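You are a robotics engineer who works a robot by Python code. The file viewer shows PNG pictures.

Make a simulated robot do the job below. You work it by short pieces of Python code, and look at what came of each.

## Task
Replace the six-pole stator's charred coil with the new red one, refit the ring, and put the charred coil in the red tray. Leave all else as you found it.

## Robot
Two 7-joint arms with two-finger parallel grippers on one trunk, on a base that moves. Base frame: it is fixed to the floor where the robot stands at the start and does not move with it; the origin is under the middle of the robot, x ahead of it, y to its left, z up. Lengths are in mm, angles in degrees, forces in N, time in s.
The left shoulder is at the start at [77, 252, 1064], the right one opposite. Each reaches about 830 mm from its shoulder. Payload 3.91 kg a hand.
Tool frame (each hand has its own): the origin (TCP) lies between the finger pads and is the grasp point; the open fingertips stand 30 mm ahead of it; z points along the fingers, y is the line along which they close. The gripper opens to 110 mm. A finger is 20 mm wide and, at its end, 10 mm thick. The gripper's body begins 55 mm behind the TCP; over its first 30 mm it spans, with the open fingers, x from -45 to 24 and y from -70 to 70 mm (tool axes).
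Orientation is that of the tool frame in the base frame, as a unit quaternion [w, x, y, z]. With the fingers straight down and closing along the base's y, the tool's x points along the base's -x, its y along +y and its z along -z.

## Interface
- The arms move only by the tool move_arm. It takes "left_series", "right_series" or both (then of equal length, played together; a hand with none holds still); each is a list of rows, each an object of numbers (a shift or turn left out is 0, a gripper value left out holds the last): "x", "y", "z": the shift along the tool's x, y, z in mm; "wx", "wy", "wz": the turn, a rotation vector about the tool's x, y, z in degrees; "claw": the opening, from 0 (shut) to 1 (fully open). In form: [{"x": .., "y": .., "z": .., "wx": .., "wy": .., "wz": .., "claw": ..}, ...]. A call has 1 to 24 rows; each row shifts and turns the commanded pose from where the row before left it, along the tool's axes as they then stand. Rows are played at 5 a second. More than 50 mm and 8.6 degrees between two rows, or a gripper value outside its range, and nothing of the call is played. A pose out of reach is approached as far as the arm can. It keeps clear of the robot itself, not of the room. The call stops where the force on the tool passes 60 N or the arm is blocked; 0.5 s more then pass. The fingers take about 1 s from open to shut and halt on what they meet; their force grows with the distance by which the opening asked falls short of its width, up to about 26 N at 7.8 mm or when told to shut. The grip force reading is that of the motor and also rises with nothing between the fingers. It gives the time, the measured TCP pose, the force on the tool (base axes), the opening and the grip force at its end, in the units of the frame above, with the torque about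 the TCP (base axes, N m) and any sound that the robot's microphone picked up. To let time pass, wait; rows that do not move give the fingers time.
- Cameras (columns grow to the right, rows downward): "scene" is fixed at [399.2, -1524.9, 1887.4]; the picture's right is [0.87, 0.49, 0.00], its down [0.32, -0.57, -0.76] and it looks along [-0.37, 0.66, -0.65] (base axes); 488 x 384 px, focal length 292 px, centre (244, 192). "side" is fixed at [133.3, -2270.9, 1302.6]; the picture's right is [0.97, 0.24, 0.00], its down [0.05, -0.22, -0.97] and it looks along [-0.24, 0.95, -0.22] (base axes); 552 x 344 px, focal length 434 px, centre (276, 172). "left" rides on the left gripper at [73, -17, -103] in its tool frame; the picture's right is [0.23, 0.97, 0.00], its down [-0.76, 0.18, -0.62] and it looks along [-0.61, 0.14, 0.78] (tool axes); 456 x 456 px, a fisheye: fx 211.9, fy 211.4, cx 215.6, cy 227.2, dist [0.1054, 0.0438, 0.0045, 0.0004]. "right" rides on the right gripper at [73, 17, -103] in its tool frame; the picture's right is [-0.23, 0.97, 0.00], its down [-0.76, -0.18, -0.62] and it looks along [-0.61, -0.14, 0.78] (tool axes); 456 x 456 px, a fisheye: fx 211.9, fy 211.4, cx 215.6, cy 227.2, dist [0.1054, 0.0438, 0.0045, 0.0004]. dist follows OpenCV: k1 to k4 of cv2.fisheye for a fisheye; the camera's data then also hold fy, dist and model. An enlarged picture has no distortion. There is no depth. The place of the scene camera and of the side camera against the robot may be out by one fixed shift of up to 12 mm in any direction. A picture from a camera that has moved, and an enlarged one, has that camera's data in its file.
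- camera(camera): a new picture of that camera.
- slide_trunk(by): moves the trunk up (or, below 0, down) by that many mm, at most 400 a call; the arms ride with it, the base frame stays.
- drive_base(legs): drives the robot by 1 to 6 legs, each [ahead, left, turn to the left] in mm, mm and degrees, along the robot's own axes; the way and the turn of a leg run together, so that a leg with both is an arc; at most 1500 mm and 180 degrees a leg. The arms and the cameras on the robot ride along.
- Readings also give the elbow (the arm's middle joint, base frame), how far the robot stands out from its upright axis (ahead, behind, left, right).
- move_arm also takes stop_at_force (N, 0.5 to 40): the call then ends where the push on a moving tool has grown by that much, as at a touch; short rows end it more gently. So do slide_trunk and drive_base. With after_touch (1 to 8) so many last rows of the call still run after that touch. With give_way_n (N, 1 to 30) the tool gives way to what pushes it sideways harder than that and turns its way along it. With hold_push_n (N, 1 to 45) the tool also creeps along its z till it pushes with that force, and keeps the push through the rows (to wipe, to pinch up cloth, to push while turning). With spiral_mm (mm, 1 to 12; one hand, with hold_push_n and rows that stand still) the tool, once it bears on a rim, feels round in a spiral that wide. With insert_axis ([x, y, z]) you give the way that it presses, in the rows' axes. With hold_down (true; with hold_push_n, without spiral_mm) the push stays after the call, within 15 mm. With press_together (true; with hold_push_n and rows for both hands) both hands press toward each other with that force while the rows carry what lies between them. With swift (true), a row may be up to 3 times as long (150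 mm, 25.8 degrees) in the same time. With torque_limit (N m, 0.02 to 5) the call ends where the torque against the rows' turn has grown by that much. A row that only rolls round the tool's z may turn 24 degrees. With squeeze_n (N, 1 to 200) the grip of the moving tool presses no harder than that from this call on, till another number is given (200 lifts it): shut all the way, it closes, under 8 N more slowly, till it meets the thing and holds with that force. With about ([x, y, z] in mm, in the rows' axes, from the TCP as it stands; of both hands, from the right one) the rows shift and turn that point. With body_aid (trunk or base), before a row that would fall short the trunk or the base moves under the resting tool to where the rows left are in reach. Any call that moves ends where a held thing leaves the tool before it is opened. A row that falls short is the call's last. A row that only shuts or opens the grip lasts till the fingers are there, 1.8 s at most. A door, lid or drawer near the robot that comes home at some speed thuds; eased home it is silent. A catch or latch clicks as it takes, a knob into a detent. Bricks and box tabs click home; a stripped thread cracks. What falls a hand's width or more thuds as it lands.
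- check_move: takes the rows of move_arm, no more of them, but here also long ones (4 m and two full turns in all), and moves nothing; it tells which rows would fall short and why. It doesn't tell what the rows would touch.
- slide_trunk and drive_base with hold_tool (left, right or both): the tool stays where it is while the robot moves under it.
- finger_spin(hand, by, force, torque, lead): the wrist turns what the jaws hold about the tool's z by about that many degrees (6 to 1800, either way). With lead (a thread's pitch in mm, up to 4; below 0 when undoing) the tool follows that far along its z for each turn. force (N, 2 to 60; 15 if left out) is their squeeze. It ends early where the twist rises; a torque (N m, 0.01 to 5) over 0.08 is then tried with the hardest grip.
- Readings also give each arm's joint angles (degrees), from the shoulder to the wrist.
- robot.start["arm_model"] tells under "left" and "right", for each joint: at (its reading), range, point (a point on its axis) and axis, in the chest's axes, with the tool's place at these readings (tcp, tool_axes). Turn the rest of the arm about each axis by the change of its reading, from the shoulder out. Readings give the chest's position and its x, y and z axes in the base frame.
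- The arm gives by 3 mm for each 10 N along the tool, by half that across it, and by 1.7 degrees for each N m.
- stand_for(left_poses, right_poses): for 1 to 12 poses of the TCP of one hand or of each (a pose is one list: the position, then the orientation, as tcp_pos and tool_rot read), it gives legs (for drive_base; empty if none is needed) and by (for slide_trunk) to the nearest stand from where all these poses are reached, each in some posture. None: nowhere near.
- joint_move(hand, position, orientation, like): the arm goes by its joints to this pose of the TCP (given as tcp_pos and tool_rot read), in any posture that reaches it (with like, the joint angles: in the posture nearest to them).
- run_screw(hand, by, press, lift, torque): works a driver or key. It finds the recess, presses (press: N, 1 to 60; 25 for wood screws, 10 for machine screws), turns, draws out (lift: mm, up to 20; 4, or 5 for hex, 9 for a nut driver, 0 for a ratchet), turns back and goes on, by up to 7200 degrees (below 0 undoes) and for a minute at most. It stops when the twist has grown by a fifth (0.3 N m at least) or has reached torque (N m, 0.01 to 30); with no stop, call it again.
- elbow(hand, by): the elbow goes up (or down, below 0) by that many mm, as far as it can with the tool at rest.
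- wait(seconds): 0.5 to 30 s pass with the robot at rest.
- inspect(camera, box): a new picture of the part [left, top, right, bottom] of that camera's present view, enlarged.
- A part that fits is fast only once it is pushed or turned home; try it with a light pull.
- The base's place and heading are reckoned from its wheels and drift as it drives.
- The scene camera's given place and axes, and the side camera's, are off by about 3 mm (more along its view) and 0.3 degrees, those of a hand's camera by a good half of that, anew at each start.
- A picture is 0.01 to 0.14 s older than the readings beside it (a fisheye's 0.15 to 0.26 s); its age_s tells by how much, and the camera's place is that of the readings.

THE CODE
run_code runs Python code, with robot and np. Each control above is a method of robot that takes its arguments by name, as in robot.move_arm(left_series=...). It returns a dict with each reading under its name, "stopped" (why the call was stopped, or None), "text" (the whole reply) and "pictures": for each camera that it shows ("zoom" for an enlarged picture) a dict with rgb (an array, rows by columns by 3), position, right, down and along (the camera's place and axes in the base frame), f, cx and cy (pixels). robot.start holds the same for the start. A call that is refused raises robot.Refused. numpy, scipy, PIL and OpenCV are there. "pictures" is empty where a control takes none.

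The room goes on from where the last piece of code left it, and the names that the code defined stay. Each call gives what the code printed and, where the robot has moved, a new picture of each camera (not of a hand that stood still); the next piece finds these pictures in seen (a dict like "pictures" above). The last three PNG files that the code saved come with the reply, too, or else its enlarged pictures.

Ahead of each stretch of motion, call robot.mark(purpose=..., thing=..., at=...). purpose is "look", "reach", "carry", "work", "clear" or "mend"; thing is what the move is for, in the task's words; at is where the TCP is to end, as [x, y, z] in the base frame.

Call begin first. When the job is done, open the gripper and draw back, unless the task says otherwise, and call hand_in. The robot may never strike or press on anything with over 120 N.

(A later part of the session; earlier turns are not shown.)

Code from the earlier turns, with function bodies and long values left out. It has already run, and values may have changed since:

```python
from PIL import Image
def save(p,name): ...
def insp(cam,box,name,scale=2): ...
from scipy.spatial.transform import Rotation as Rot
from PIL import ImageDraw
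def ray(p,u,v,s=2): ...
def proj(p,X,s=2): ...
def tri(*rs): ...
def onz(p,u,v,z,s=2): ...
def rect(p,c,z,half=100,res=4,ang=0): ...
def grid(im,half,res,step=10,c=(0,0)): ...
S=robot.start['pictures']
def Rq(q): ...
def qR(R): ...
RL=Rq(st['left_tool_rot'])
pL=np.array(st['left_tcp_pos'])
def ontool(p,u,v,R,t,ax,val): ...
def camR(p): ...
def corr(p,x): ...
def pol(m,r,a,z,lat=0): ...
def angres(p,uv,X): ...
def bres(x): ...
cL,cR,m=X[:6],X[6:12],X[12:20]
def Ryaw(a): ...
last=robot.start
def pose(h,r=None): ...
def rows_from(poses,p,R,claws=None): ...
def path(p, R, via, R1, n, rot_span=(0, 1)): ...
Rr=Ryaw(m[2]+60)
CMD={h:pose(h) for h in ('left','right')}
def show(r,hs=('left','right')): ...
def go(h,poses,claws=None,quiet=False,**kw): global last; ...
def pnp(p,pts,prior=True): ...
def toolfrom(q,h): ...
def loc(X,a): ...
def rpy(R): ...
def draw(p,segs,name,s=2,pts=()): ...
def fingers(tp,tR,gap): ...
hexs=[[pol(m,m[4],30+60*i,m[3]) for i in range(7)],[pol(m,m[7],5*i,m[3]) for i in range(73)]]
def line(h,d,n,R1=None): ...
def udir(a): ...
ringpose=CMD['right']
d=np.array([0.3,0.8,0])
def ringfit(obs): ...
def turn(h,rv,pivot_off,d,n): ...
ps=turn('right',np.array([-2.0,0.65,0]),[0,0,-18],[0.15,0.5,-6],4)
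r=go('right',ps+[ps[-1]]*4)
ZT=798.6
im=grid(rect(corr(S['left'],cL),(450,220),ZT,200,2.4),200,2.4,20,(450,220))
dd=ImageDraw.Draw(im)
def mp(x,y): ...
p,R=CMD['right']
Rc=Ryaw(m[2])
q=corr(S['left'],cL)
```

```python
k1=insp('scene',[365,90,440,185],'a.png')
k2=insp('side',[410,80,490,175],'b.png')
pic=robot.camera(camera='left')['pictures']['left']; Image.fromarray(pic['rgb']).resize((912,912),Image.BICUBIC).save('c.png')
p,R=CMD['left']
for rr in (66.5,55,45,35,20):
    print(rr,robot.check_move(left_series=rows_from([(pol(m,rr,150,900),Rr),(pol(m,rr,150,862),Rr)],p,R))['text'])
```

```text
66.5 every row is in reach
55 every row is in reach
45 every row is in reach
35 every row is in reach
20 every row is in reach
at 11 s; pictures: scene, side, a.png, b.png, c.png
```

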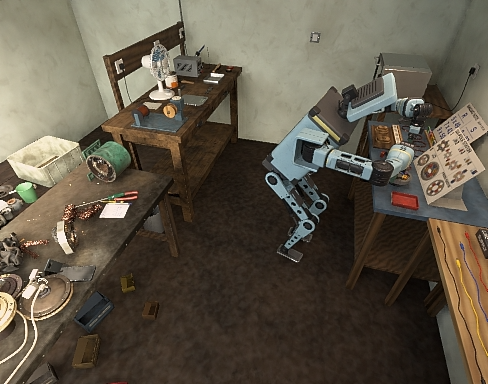

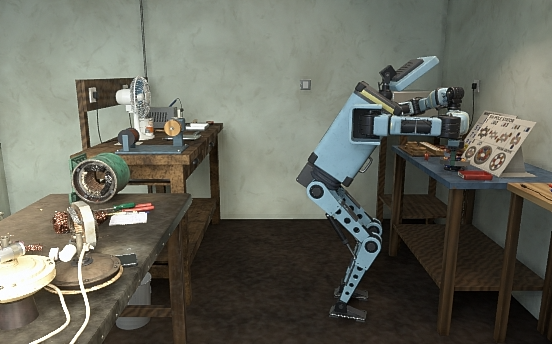

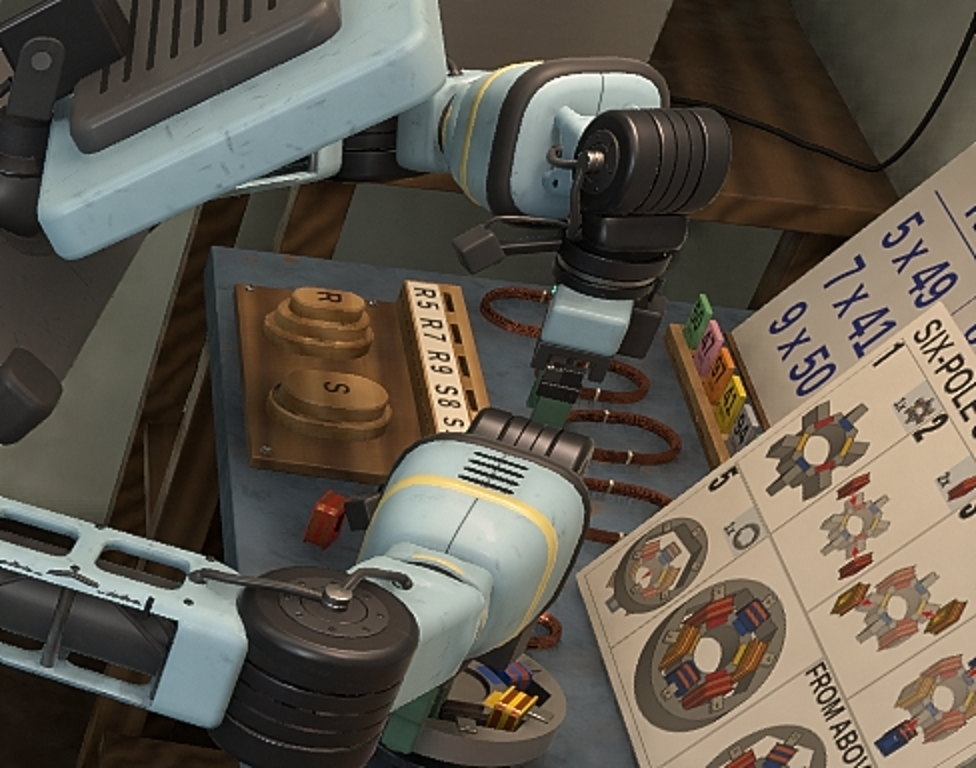

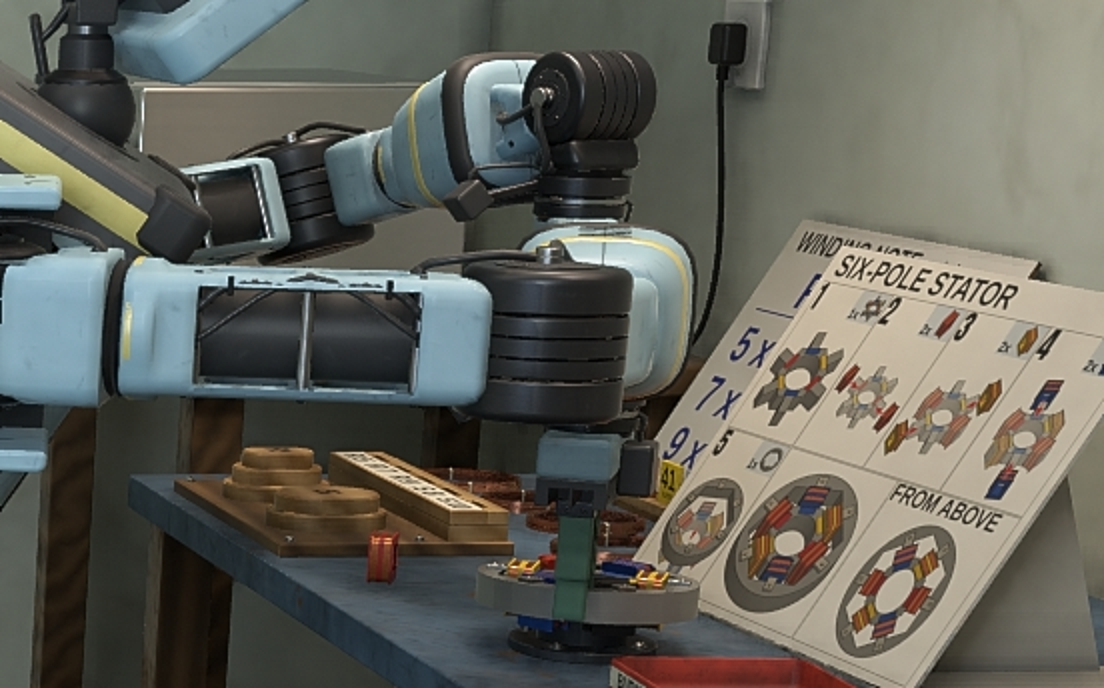

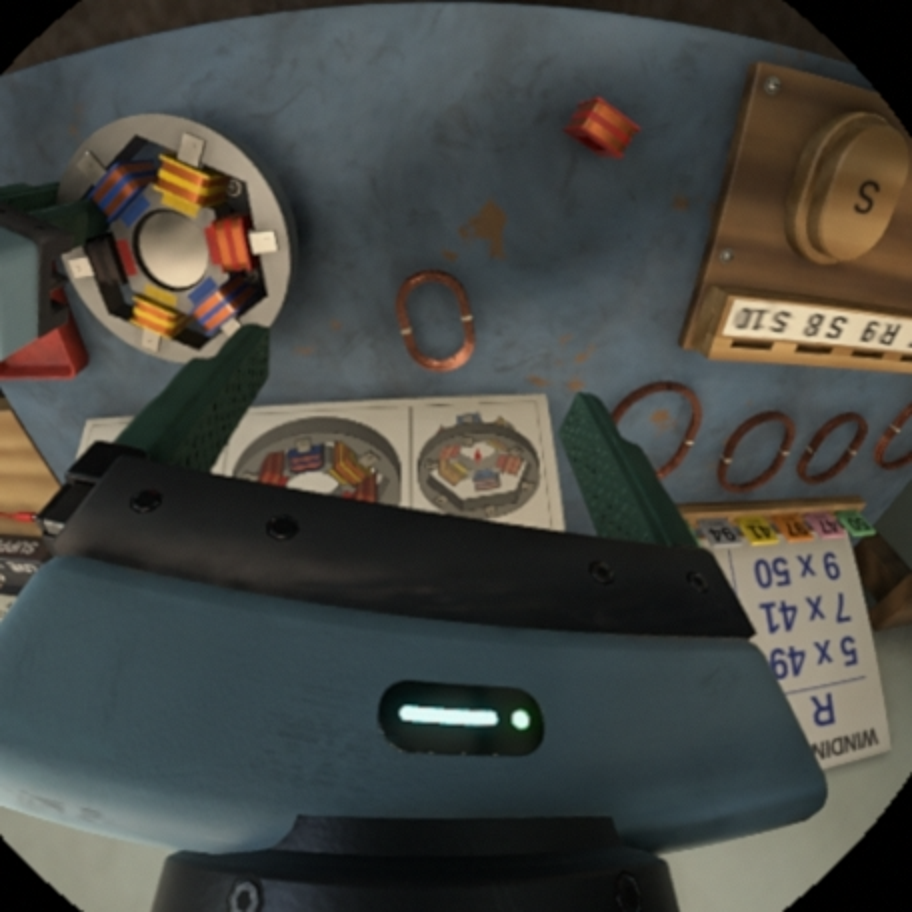

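```python
p,R=CMD['right']
sh=np.array([425-m[0],210-m[1],0])
print(robot.check_move(right_series=rows_from([(p+[0,0,40],Rr),(p+sh+[0,0,40],Rr),(p+sh+[0,0,-42],Rr)],p,R))['text'])
def go2(pl,prr,cl=None,cr=None,**kw):
    global last
    r=robot.move_arm(left_series=rows_from(pl,*CMD['left'],cl),right_series=rows_from(prr,*CMD['right'],cr),**kw)
    last={**last,**r}
    for h,ps in (('left',pl),('right',prr)):
        CMD[h]=ps[-1] if not r['stopped'] else (pose(h)[0],ps[-1][1])
    show(r); print([l for l in r['text'].split('\n') if 'mean' in l or 'sound' in l or 'short' in l])
    return r
pl=pol(m,67.5,150,m[3]+47)
robot.mark(purpose='reach',thing='ring',at=list(pl-[0,0,35]))
p,R=CMD['left']
psl=path(p,R,[pl+[0,10,60],pl],Rr,9)
psr=line('right',ringpose[0]+d+[0,0,1.5]-CMD['right'][0],4,Rr); psr+=[psr[-1]]*5
r=go2(psl,psr,list(np.linspace(0.8,19.5/110,5))+[None]*4)
k1=insp('left',[40,55,290,250],'a.png')
k2=insp('right',[300,70,456,240],'b.png')
```

```text
every row is in reach
t 13.0 stopped: None
left [526.9 155.9 898. ] rpy [ -0.02   0.11 -16.1 ] zaxis [ -0.11   0.02 -57.3 ] F [0.0, -0.5, -0.5] M [0.03, -0.02, -0.01] gap 19.8 0.1 q [119.4, 34.8, -84.0, 99.2, -91.2, 95.1, -131.9]
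right [487.   26.7 863.1] rpy [ -0.11  -0.02 -16.33] zaxis [ -0.02  -0.11 -57.3 ] F [0.1, 0.8, -3.3] M [0.07, 0.0, 0.04] gap 14.6 26.1 q [121.0, 8.4, -92.0, 89.3, -90.8, 87.9, -82.7]
[]
at 13 s; pictures: scene, right, left, side, a.png, b.png
```

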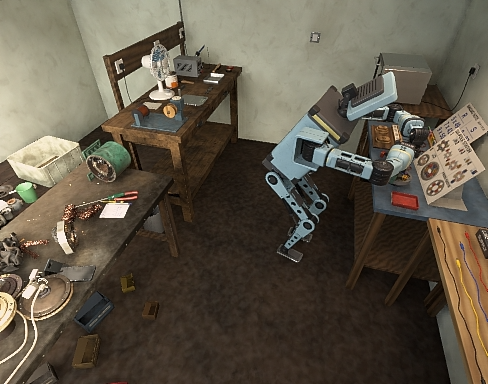

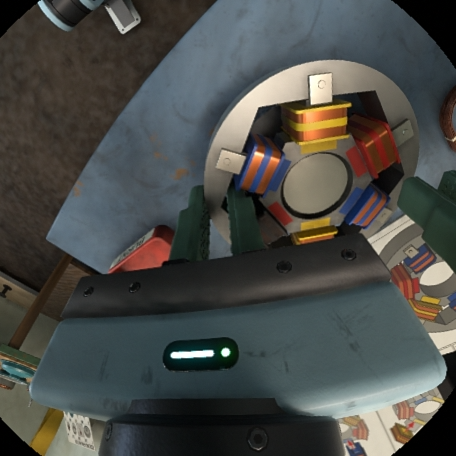

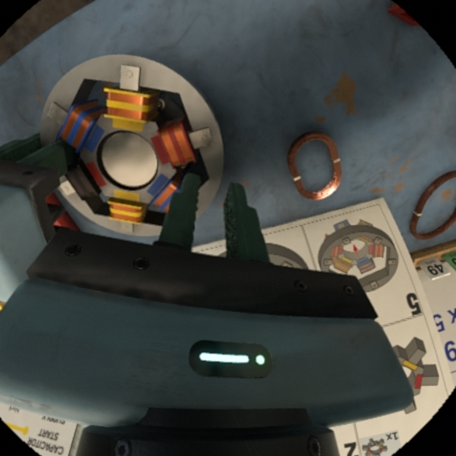

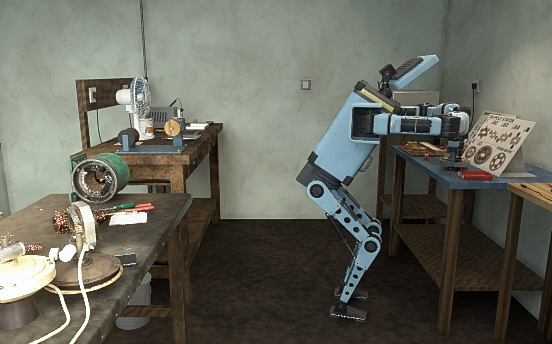

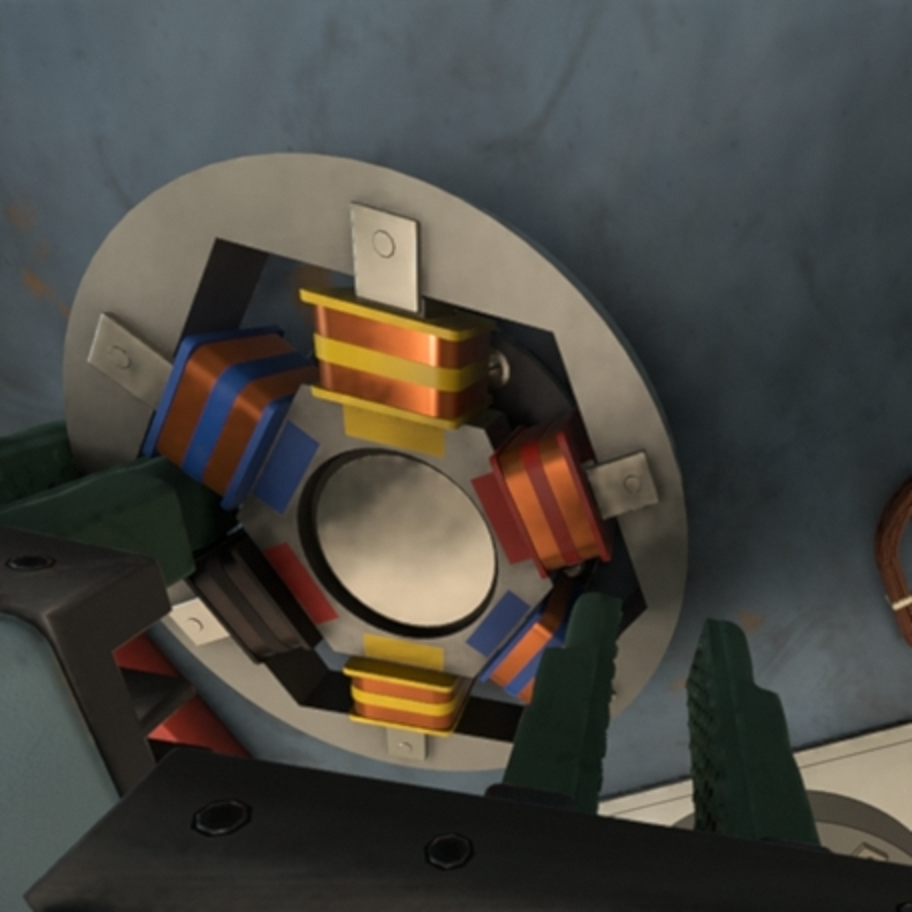

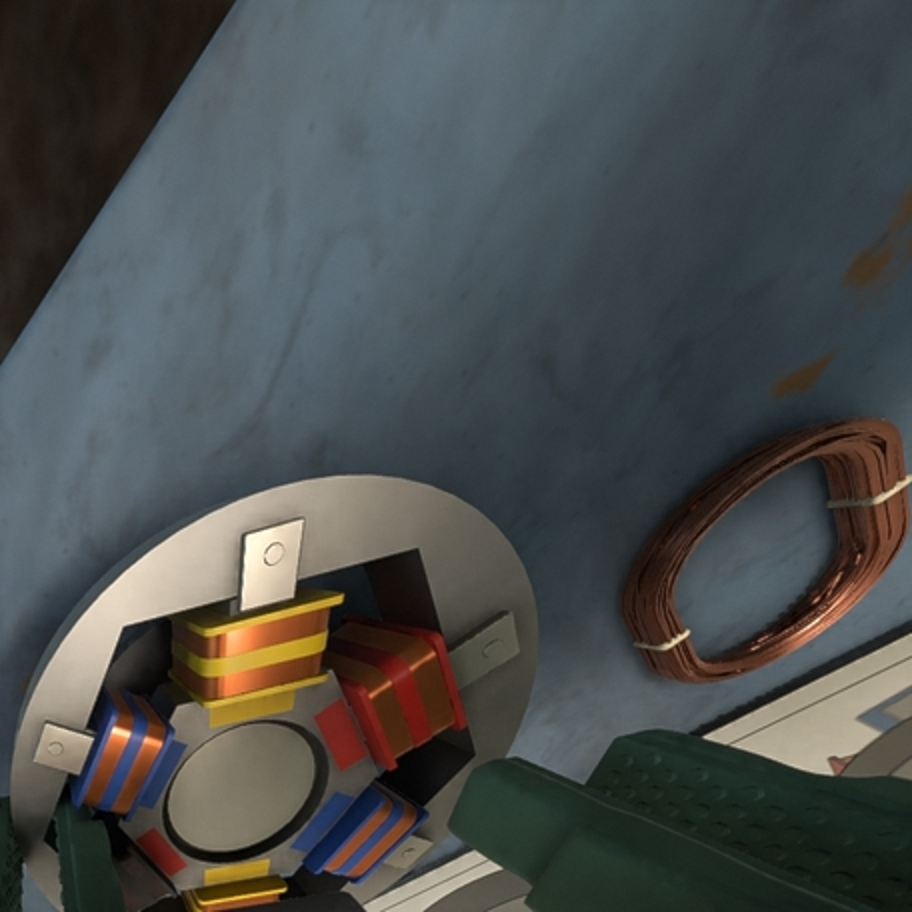

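```python
RV=lambda a: pol(m,m[5],a,m[6]); HX=lambda a: pol(m,m[4],a,m[3])
x=pnp(k1,[((383,242),RV(-120)),((632,483),RV(180)),((405,745),RV(60)),((195,625),RV(0)),((119,357),RV(-60)),((216,238),HX(-90)),((553,333),HX(-150)),((648,607),HX(150)),((300,705),HX(30))])
q=corr(k1,x); tp,tR=toolfrom(q,'left'); print('tool',tp,rpy(tR),loc(tp,150),'tip',loc(tp+tR[:,2]*30,150),'reading',loc(pose('left')[0],150))
tp2,tR2=toolfrom(corr(k1,cL),'left'); print(loc(tp2+tR2[:,2]*30,150),rpy(tR2))
for uv in [(621,599),(708,618)]: print(ontool(q,*uv,tR,tp,0,9.7))
x2=pnp(k2,[((274,552),RV(-120)),((493,649),RV(180)),((409,854),RV(120)),((55,748),RV(-60)),((123,627),HX(-90)),((419,548),HX(-150)),((474,756),HX(150)),((43,839),HX(-30))])
q2=corr(k2,x2); print(toolfrom(q2,'right')[0],loc(toolfrom(q2,'right')[0],-30))
draw(q2,fingers(tp,tR,20.5)+hexs,'a.png')
grid(rect(q,m[:2],m[3]+7,80,6,m[2]+60),80,6).save('c.png')
```

```text
pnp [ 2.09 -1.14  0.64 -0.22  0.08  0.11] rms 0.6885061226192021
tool [524.63 155.65 899.68] [  0.51  -0.03 -16.15] [66.94  0.07 49.3 ] tip [67.21  0.06 19.3 ] reading [67.82 -2.03 47.62]
[68.28 -1.46 17.95] [  0.19   0.09 -16.07]
[  9.7  -10.47  29.61]
[ 9.7  10.94 29.57]
pnp [-1.21 -1.39 -2.82 -0.14  0.06 -0.13] rms 0.5716452457557946
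[486.3   27.82 863.94] [66.51 -0.99 13.56]
at 13 s; pictures: a.png, c.png
```

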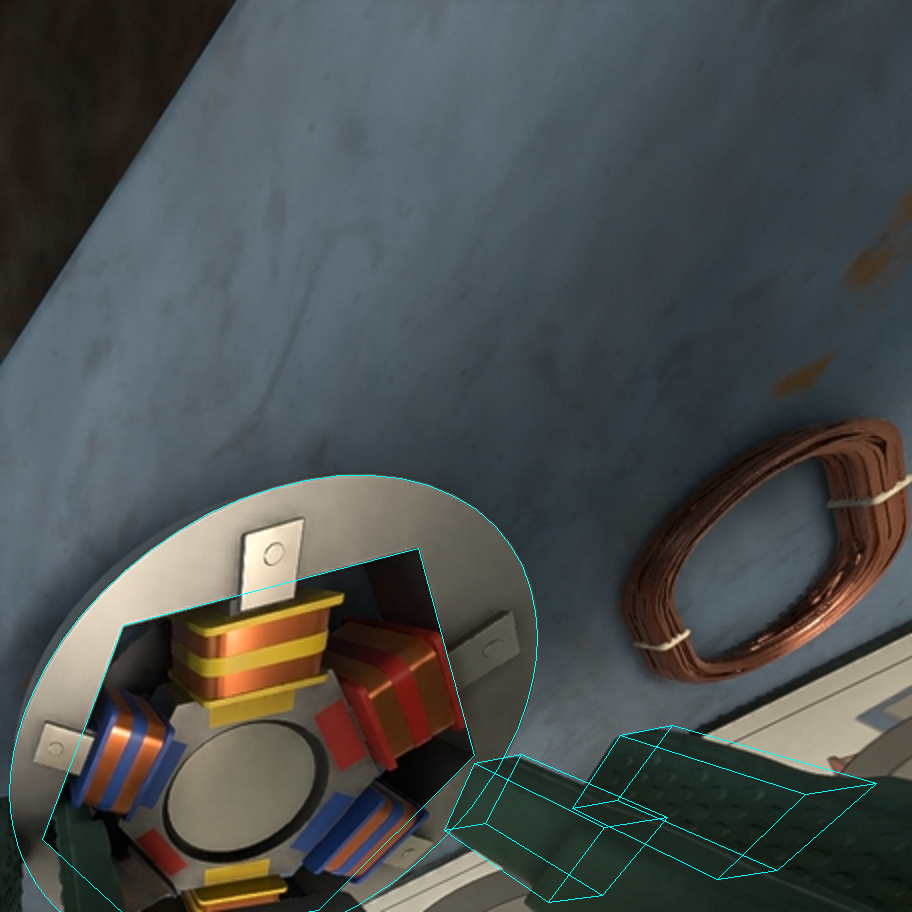

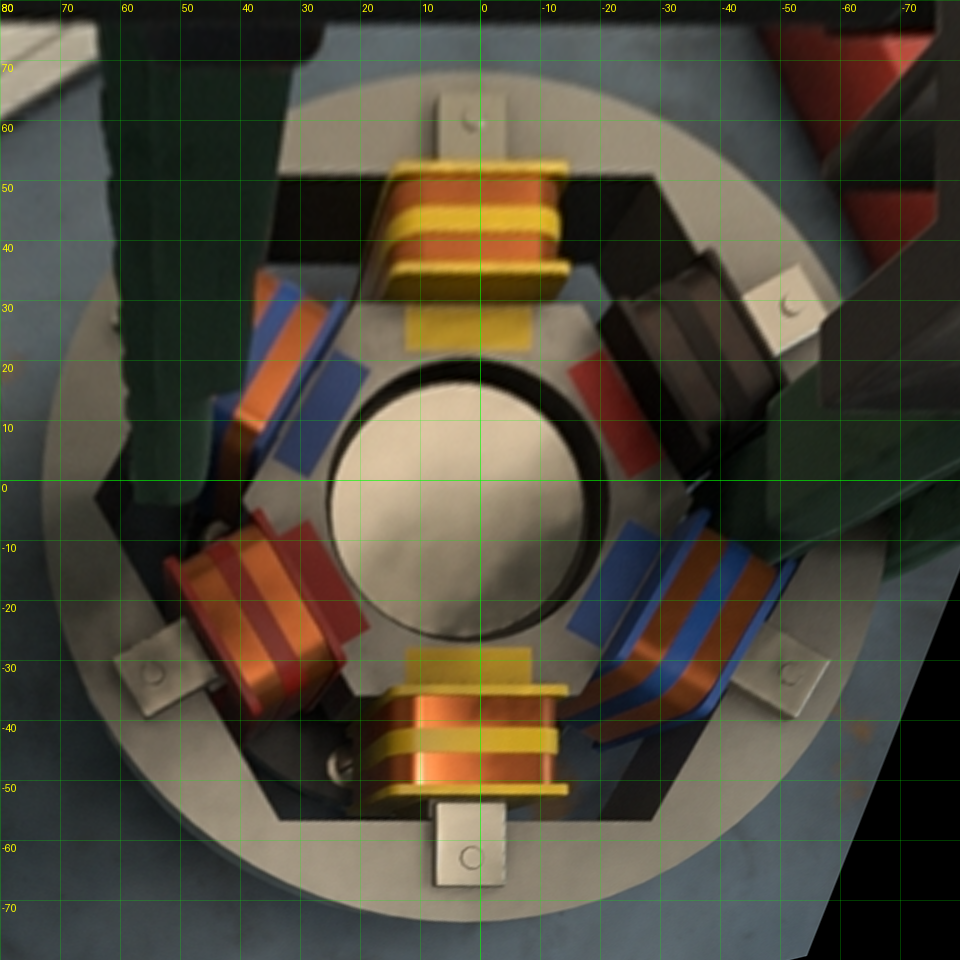

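```python
r=go('left',line('left',-udir(60)*0.4+udir(150)*0.1+[0,0,-37],8),stop_at_force=6)
if not r['stopped'] and np.linalg.norm(r['left_force'])<5:
    ps=line('left',-udir(150)*0.6,1)
    r=go('left',ps*4,[0,None,None,None],quiet=True); show(r); print([l for l in r['text'].split('\n') if 'mean' in l])
kGL=insp('left',[15,40,255,280],'a.png')
kGR=insp('right',[200,45,430,275],'b.png')
```

```text
t 14.3 stopped: stopped in row 4 (left hand): the force on the tool changed by as much as was asked; the commanded pose now lies on the row's line, as far along as the tool got
left [525.7 156.2 889.3] rpy [ -0.15   0.21 -16.1 ] zaxis [ -0.24  -0.08 -57.3 ] F [-0.8, 1.1, 2.3] M [-0.01, 0.03, 0.0] gap 19.4 0.1 q [118.6, 35.0, -84.2, 99.3, -91.9, 94.4, -132.0]
at 14 s; pictures: scene, left, side, a.png, b.png
```

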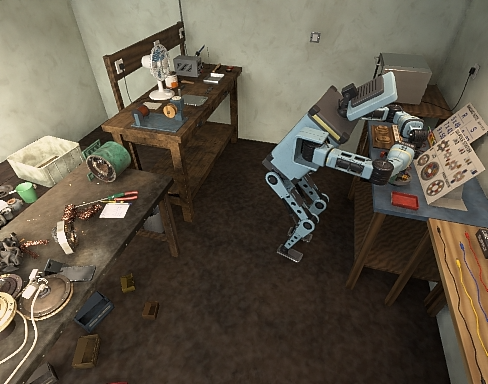

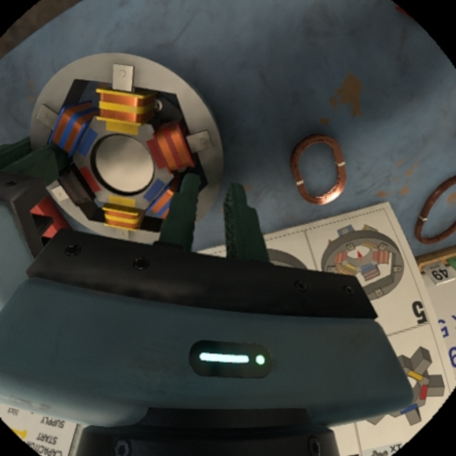

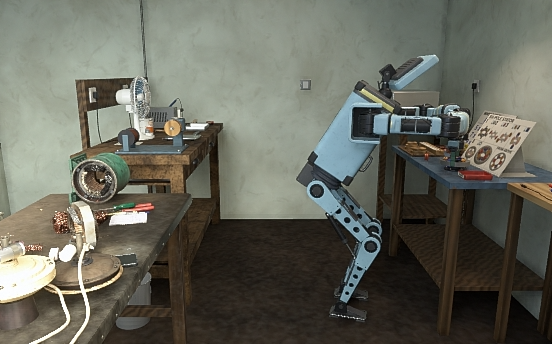

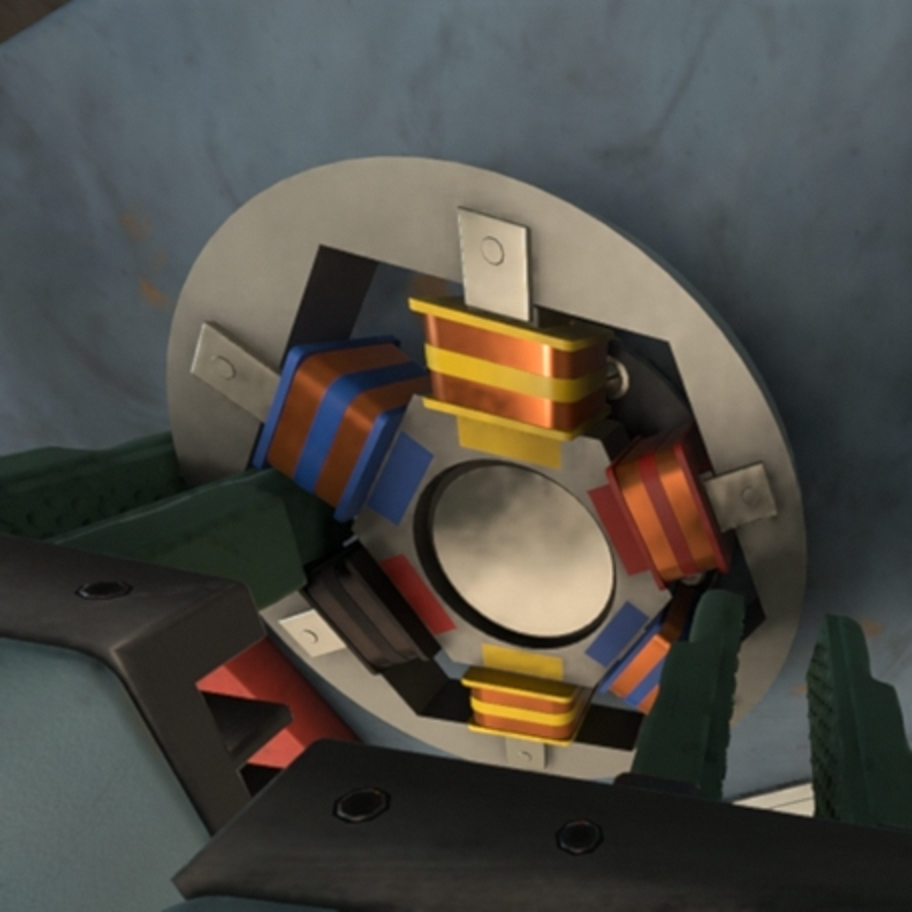

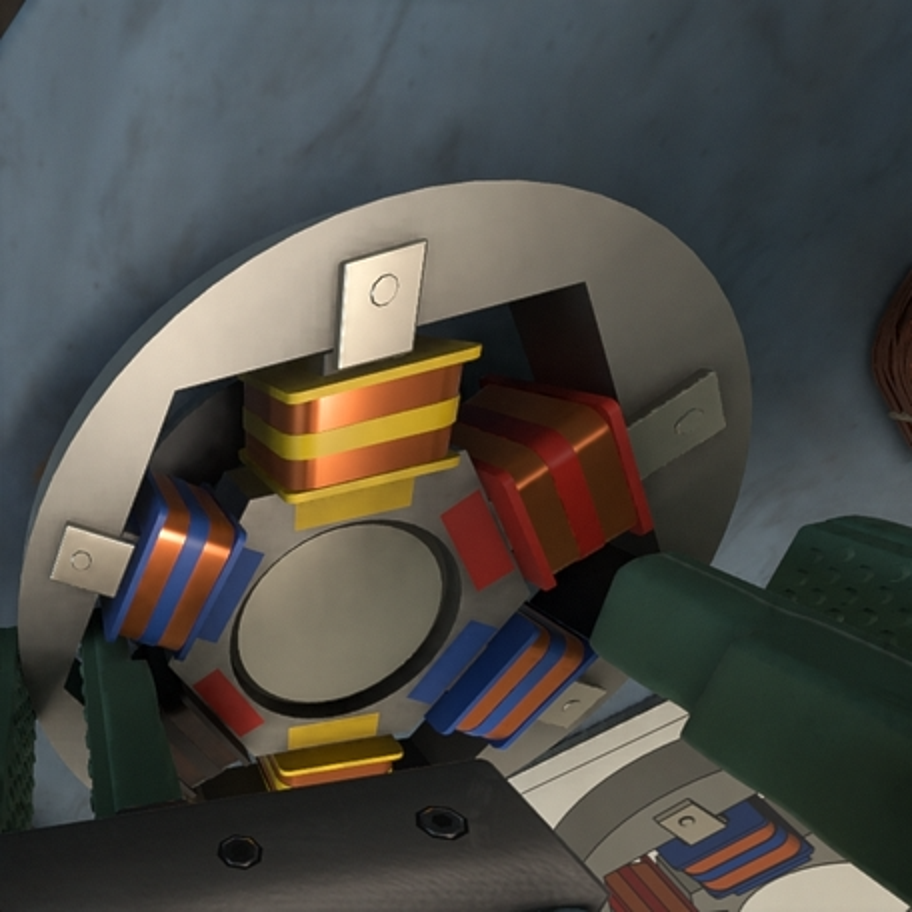

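```python
show(r)
x=pnp(kGL,[((493,250),RV(-120)),((750,494),RV(180)),((526,755),RV(60)),((309,635),RV(0)),((224,367),RV(-60)),((320,244),HX(-90)),((668,342),HX(-150)),((766,621),HX(150)),((419,715),HX(30))])
q=corr(kGL,x); tp,tR=toolfrom(q,'left'); print('tool',tp,rpy(tR),'tip',loc(tp+tR[:,2]*30,150),'reading',loc(pose('left')[0],150))
x2=pnp(kGR,[((384,289),RV(-120)),((690,421),RV(180)),((570,707),RV(120)),((80,560),RV(-60)),((174,390),HX(-90)),((585,281),HX(-150)),((64,688),HX(-30))])
q2=corr(kGR,x2)
print('blue outer corner',loc(onz(q2,597,655,m[3]+7),150),loc(onz(q2,597,655,m[3]+7),120),loc(onz(q2,505,750,m[3]+7),120))
print('red outer corner',loc(onz(q2,654,530,m[3]+7),150),loc(onz(q,728,571,m[3]+7),150),loc(onz(q,728,571,m[3]+7),180))
k3=insp('right',[360,150,440,230],'b.png')
draw(corr(k3,x2),fingers(tp,tR,20.5)+hexs,'a.png')
```

```text
t 14.3 stopped: stopped in row 4 (left hand): the force on the tool changed by as much as was asked; the commanded pose now lies on the row's line, as far along as the tool got
left [525.7 156.2 889.3] rpy [ -0.15   0.21 -16.1 ] zaxis [ -0.24  -0.08 -57.3 ] F [-0.8, 1.1, 2.3] M [-0.01, 0.03, 0.0] gap 19.4 0.1 q [118.6, 35.0, -84.2, 99.3, -91.9, 94.4, -132.0]
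right [487.8  26.7 864.3] rpy [ -0.45  -0.07 -16.44] zaxis [ -0.07  -0.45 -57.3 ] F [-0.4, 0.9, -5.0] M [-0.16, 0.02, 0.07] gap 14.5 27.0 q [121.2, 8.2, -92.0, 89.0, -90.5, 88.4, -82.7]
pnp [ 3.26 -0.13  1.42 -0.2   0.03  0.09] rms 0.8906171720253356
tool [525.18 156.37 889.1 ] [  0.25   0.   -16.12] tip [67.92 -0.25  8.72] reading [67.77 -0.8  38.92]
pnp [-2.85 -2.01 -2.71 -0.18  0.48  0.23] rms 0.5812097439208239
blue outer corner [ 52.24 -14.2    7.  ] [52.34 13.82  7.  ] [ 53.89 -14.12   7.  ]
red outer corner [53.01 13.58  7.  ] [52.51 13.92  7.  ] [ 52.43 -14.2    7.  ]
at 14 s; pictures: b.png, a.png
```

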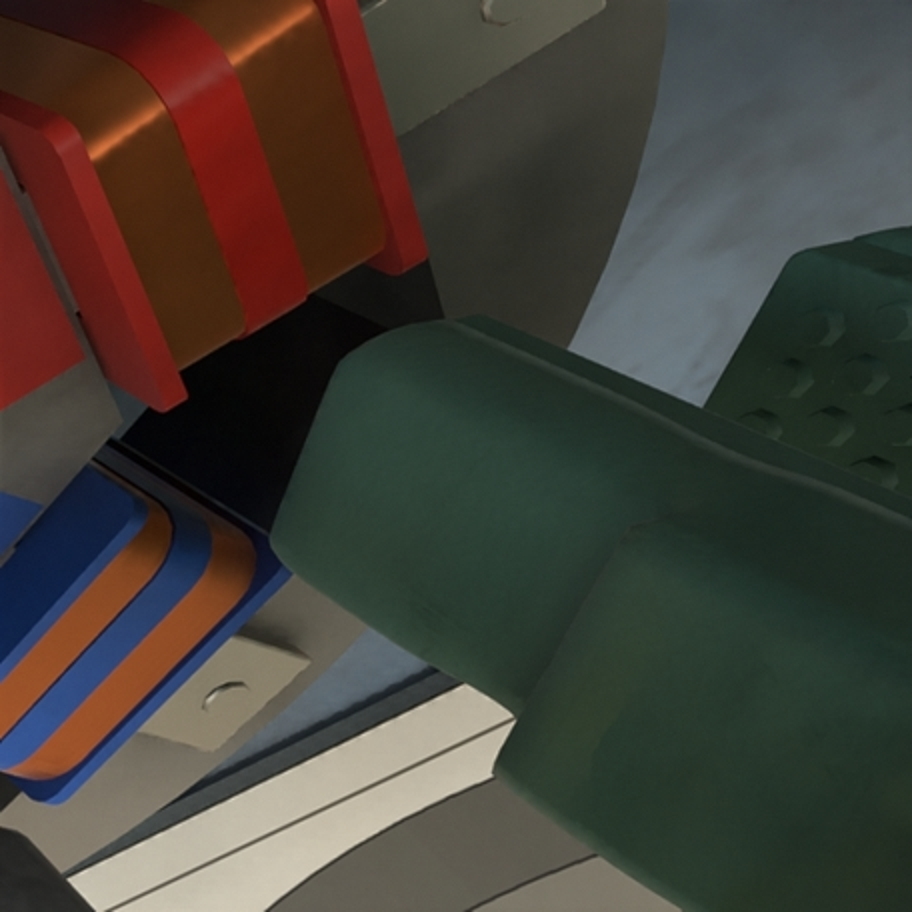

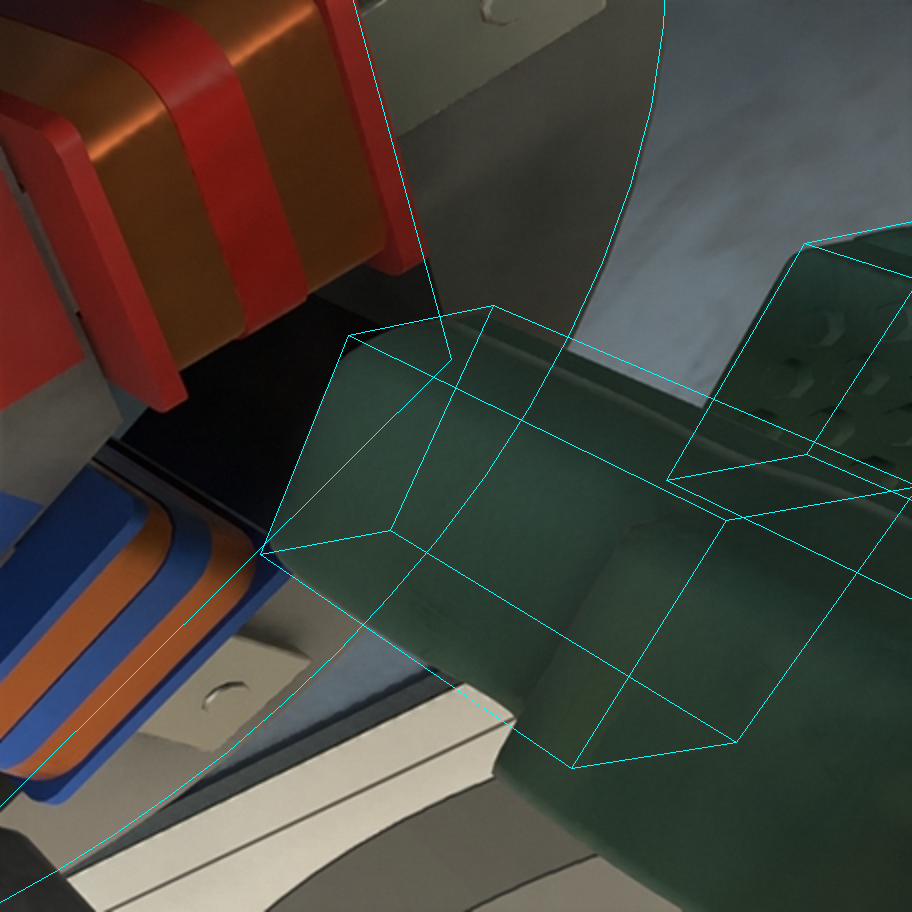

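```python
CMD['left']=(pose('left')[0],Rr)
p,R=CMD['left']; dl=-udir(60)*0.6+udir(150)*0.35
ps=[(p+dl+[0,0,z],R) for z in (0.3,-2,-5,-8,-11,-15,-19,-23,-26.5)]
r=go('left',ps,stop_at_force=7)
if not r['stopped'] and np.linalg.norm(r['left_force'])<5:
    ps=line('left',-udir(150)*1.2,1)
    r=go('left',ps*4,[0,None,None,None],quiet=True); show(r); print([l for l in r['text'].split('\n') if 'mean' in l])
kGL=insp('left',[15,40,255,280],'a.png')
kGR=insp('right',[200,45,430,275],'b.png')
```

```text
t 15.7 stopped: stopped in row 4 (left hand): the force on the tool changed by as much as was asked; the commanded pose now lies on the row's line, as far along as the tool got
left [525.2 156.5 888.8] rpy [ -0.02   0.11 -16.1 ] zaxis [ -0.11   0.02 -57.3 ] F [0.2, -0.9, -0.1] M [0.01, -0.01, 0.01] gap 19.5 0.0 q [118.5, 35.1, -84.2, 99.4, -92.0, 94.4, -131.9]
at 16 s; pictures: scene, side, a.png, b.png
```

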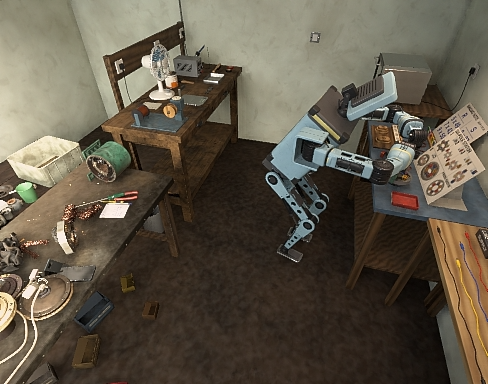

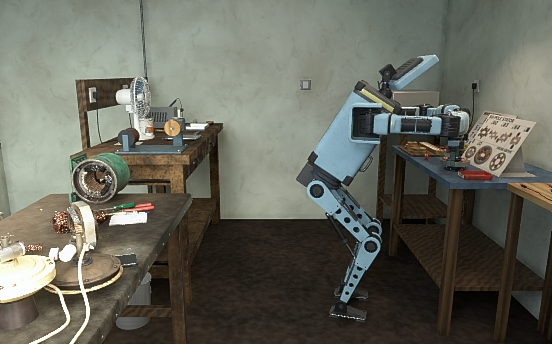

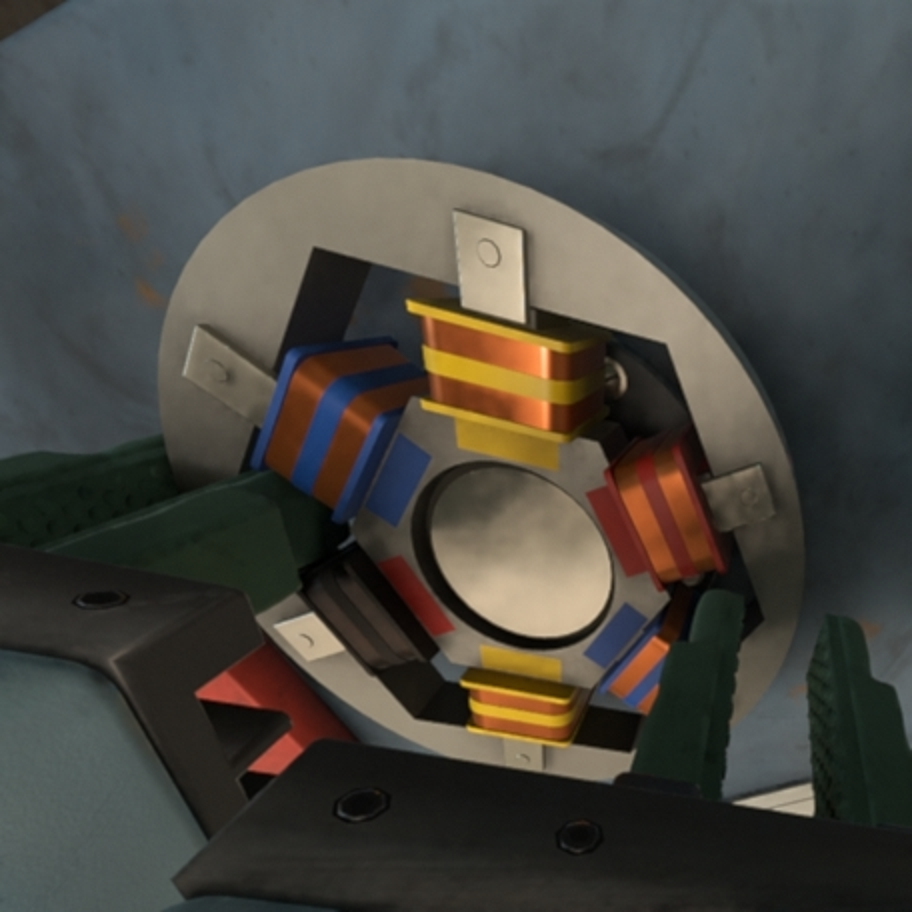

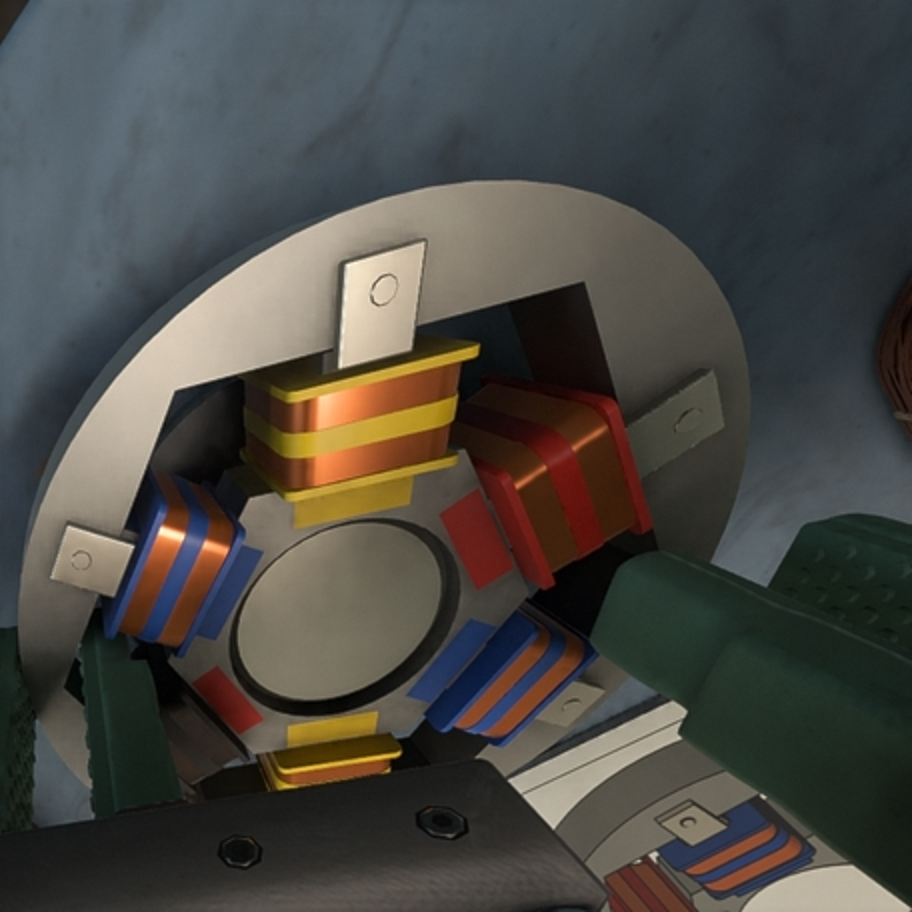

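```python
print(r['text'])
k3=insp('right',[345,150,415,220],'a.png')
k4=insp('left',[135,140,225,230],'b.png')
k5=insp('left',[0,150,130,330],'c.png')
```

```text
time_s: 15.7
left_tcp_pos: [525.2, 156.5, 888.8]
left_tool_rot: [-0.001, 0.14, 0.99, 0.0]
left_force: [0.2, -0.9, -0.1]
left_moment: [0.01, -0.01, 0.01]
left_finger_gap: 19.5
left_finger_force: 0.0
left_joint angles: [118.5, 35.1, -84.2, 99.4, -92.0, 94.4, -131.9]
left_elbow: [366.0, 421.7, 1060.3]
right_tcp_pos: [488.2, 27.8, 864.8]
right_tool_rot: [-0.002, 0.143, 0.99, -0.009]
right_force: [-0.7, 0.7, -7.3]
right_moment: [-0.21, 0.03, 0.07]
right_finger_gap: 14.5
right_finger_force: 26.2
right_joint angles: [121.3, 7.9, -92.1, 88.8, -90.3, 88.8, -82.7]
right_elbow: [410.3, -268.8, 1071.3]
left joints allow a turn about the tool's z of: [40.0, -60.0]
trunk travel left (down, up): [-334.0, 180.0]
robot x, y, heading: [0.2, -1.5, -0.1]
stands out: [575.0, 310.0, 486.0, 325.0]
chest position: [59.5, -1.0, 1080.4]
chest axes: [[0.8502, 0.0, -0.5264], [0.0, 1.0, 0.0], [0.5264, 0.0, 0.8502]]
stopped in row 4 (left hand): the force on the tool changed by as much as was asked; the commanded pose now lies on the row's line, as far along as the tool got
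at 16 s; pictures: a.png, b.png, c.png
```

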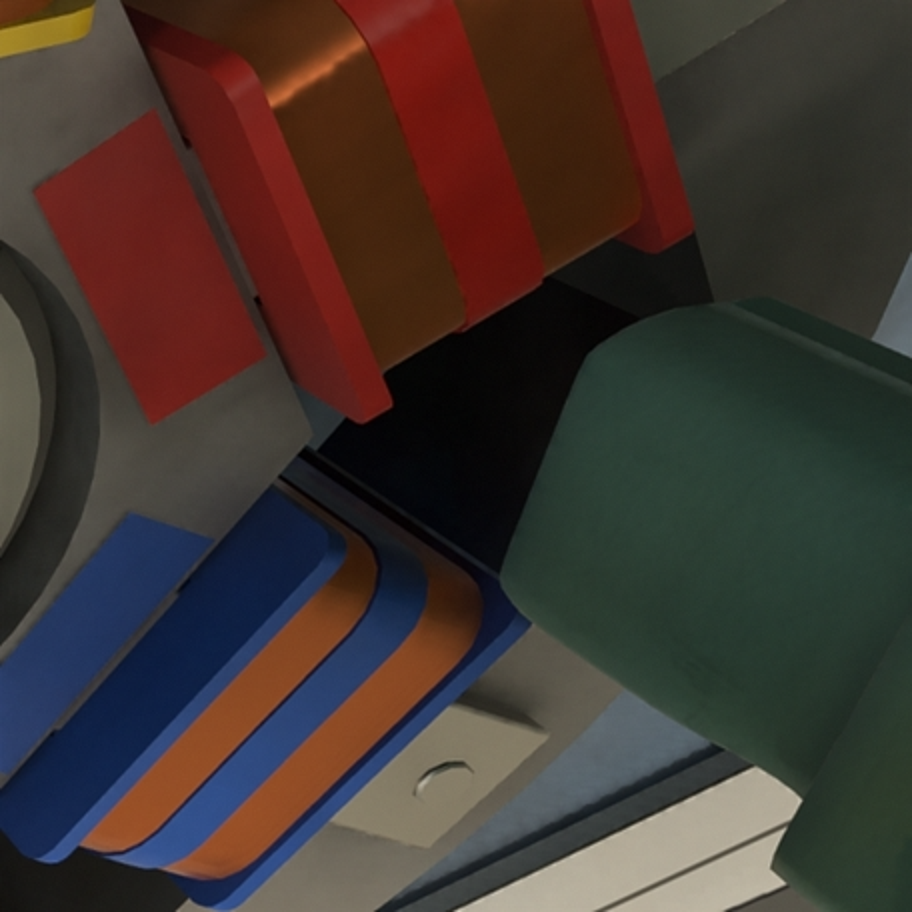

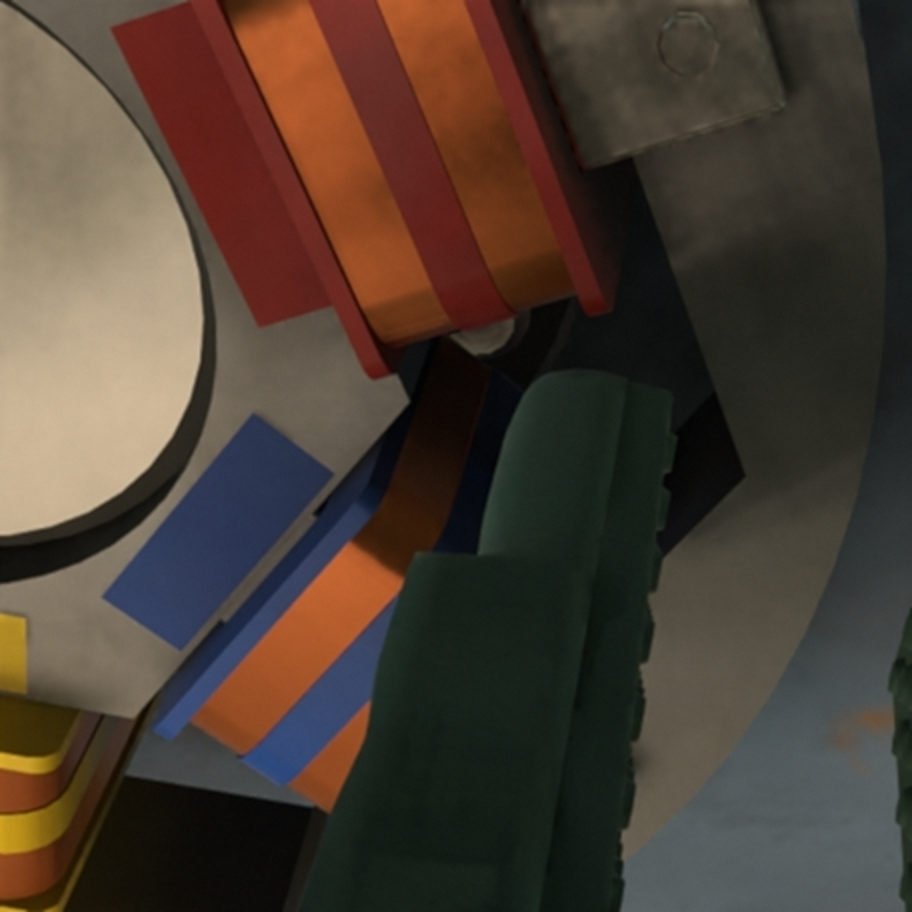

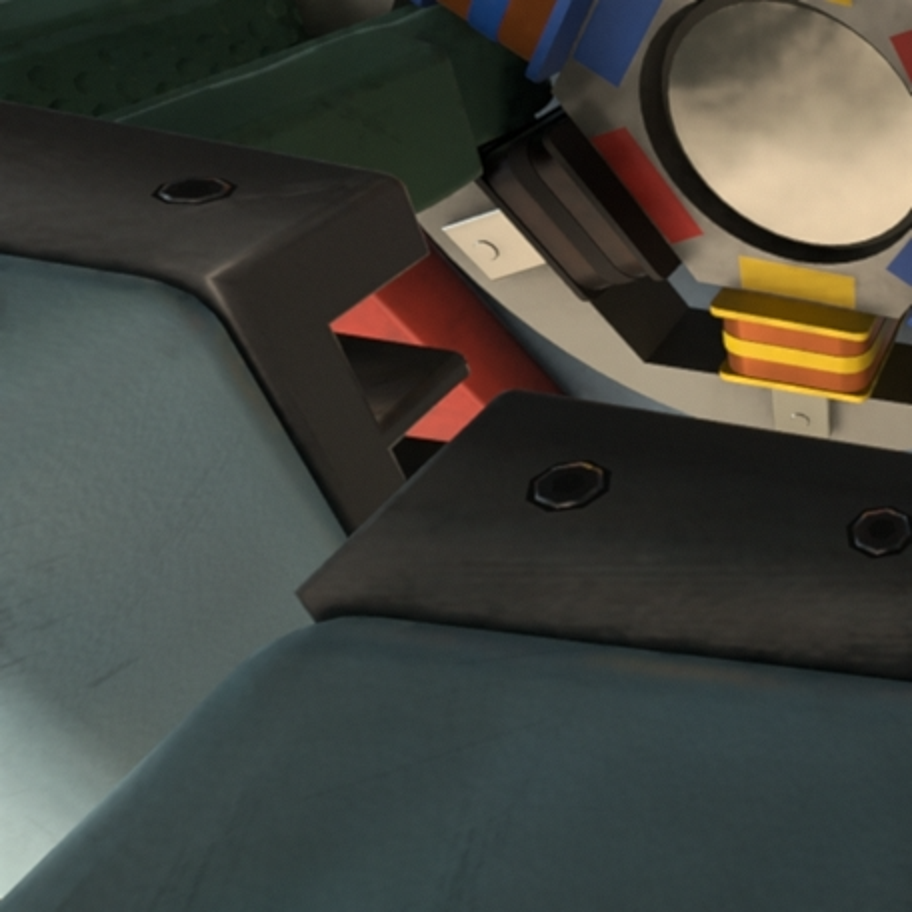

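```python
q=corr(k4,cL); tp,tR=toolfrom(q,'left')
for n,uv,z in [('red out',(610,312),31.5),('red in',(372,378),31.5),('blue in near',(366,497),31),('blue in far',(157,733),31.5),('hex',(745,475),38.3),('hub corner',(410,402),38.3),('pad',(672,392),30),('redpatch',(258,327),38.3),('bluepatch',(254,414),38.3)]:
    print(n,ontool(q,*uv,tR,tp,2,z))
x2=pnp(kGR,[((384,289),RV(-120)),((688,420),RV(180)),((570,706),RV(120)),((80,560),RV(-60)),((174,390),HX(-90)),((584,281),HX(-150)),((64,688),HX(-30))])
x=pnp(kGL,[((488,252),RV(-120)),((749,496),RV(180)),((523,757),RV(60)),((305,639),RV(0)),((217,372),RV(-60)),((314,247),HX(-90)),((666,343),HX(-150)),((764,621),HX(150)),((416,718),HX(30))])
q=corr(k4,x); q2=corr(k3,x2); tp,tR=toolfrom(q,'left')
for n,a,b in [('red out',(608,313),(692,235)),('red in',(385,378),(391,408)),('hub',(410,402),(313,436)),('redpatch',(258,327),(153,423)),('bluepatch',(254,414),(130,514)),('bp2',(333,474),(212,541)),('pad',(672,392),(775,298)),('step',(415,553),(925,545))]:
    X,e=tri(ray(q,*a),ray(q2,*b)); print(n,tR.T@(X-tp),e)
grid(rect(q2,pol(m,48,150,0),m[3]+7.5,25,18,m[2]+60),25,18,5).save('a.png')
grid(rect(q,pol(m,48,150,0),m[3]+7.5,25,18,m[2]+60),25,18,5).save('b.png')
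print(loc(tp+tR[:,2]*30,150))
```

```text
red out [ 13.69 -15.72  31.5 ]
red in [  5.01 -31.35  31.5 ]
blue in near [ -4.21 -30.86  31.  ]
blue in far [-29.51 -45.4   31.5 ]
hex [ 0.22 -3.53 38.3 ]
hub corner [  0.36 -29.28  38.3 ]
pad [  9.54 -10.48  30.  ]
redpatch [  3.72 -40.75  38.3 ]
bluepatch [ -3.31 -40.65  38.3 ]
pnp [-3.4  -2.91 -1.82  0.03  0.88  0.78] rms 0.5665863682387265
pnp [ 1.9  -0.23  0.86 -0.46  0.47  0.57] rms 0.7915528171985482
red out [ 13.79 -15.83  31.19] [0.07, 0.07]
red in [  5.68 -30.36  30.95] [0.17, 0.17]
hub [  0.28 -29.3   38.3 ] [0.08, 0.08]
redpatch [  3.98 -40.66  37.85] [0.03, 0.03]
bluepatch [ -3.19 -40.6   38.01] [0.04, 0.04]
bp2 [ -6.8  -34.4   37.93] [0.04, 0.04]
pad [  9.32 -10.51  29.96] [0.21, 0.21]
step [  9.23 -24.04   2.61] [0.3, 0.3]
[68.21  0.14  8.88]
at 16 s; pictures: a.png, b.png
```

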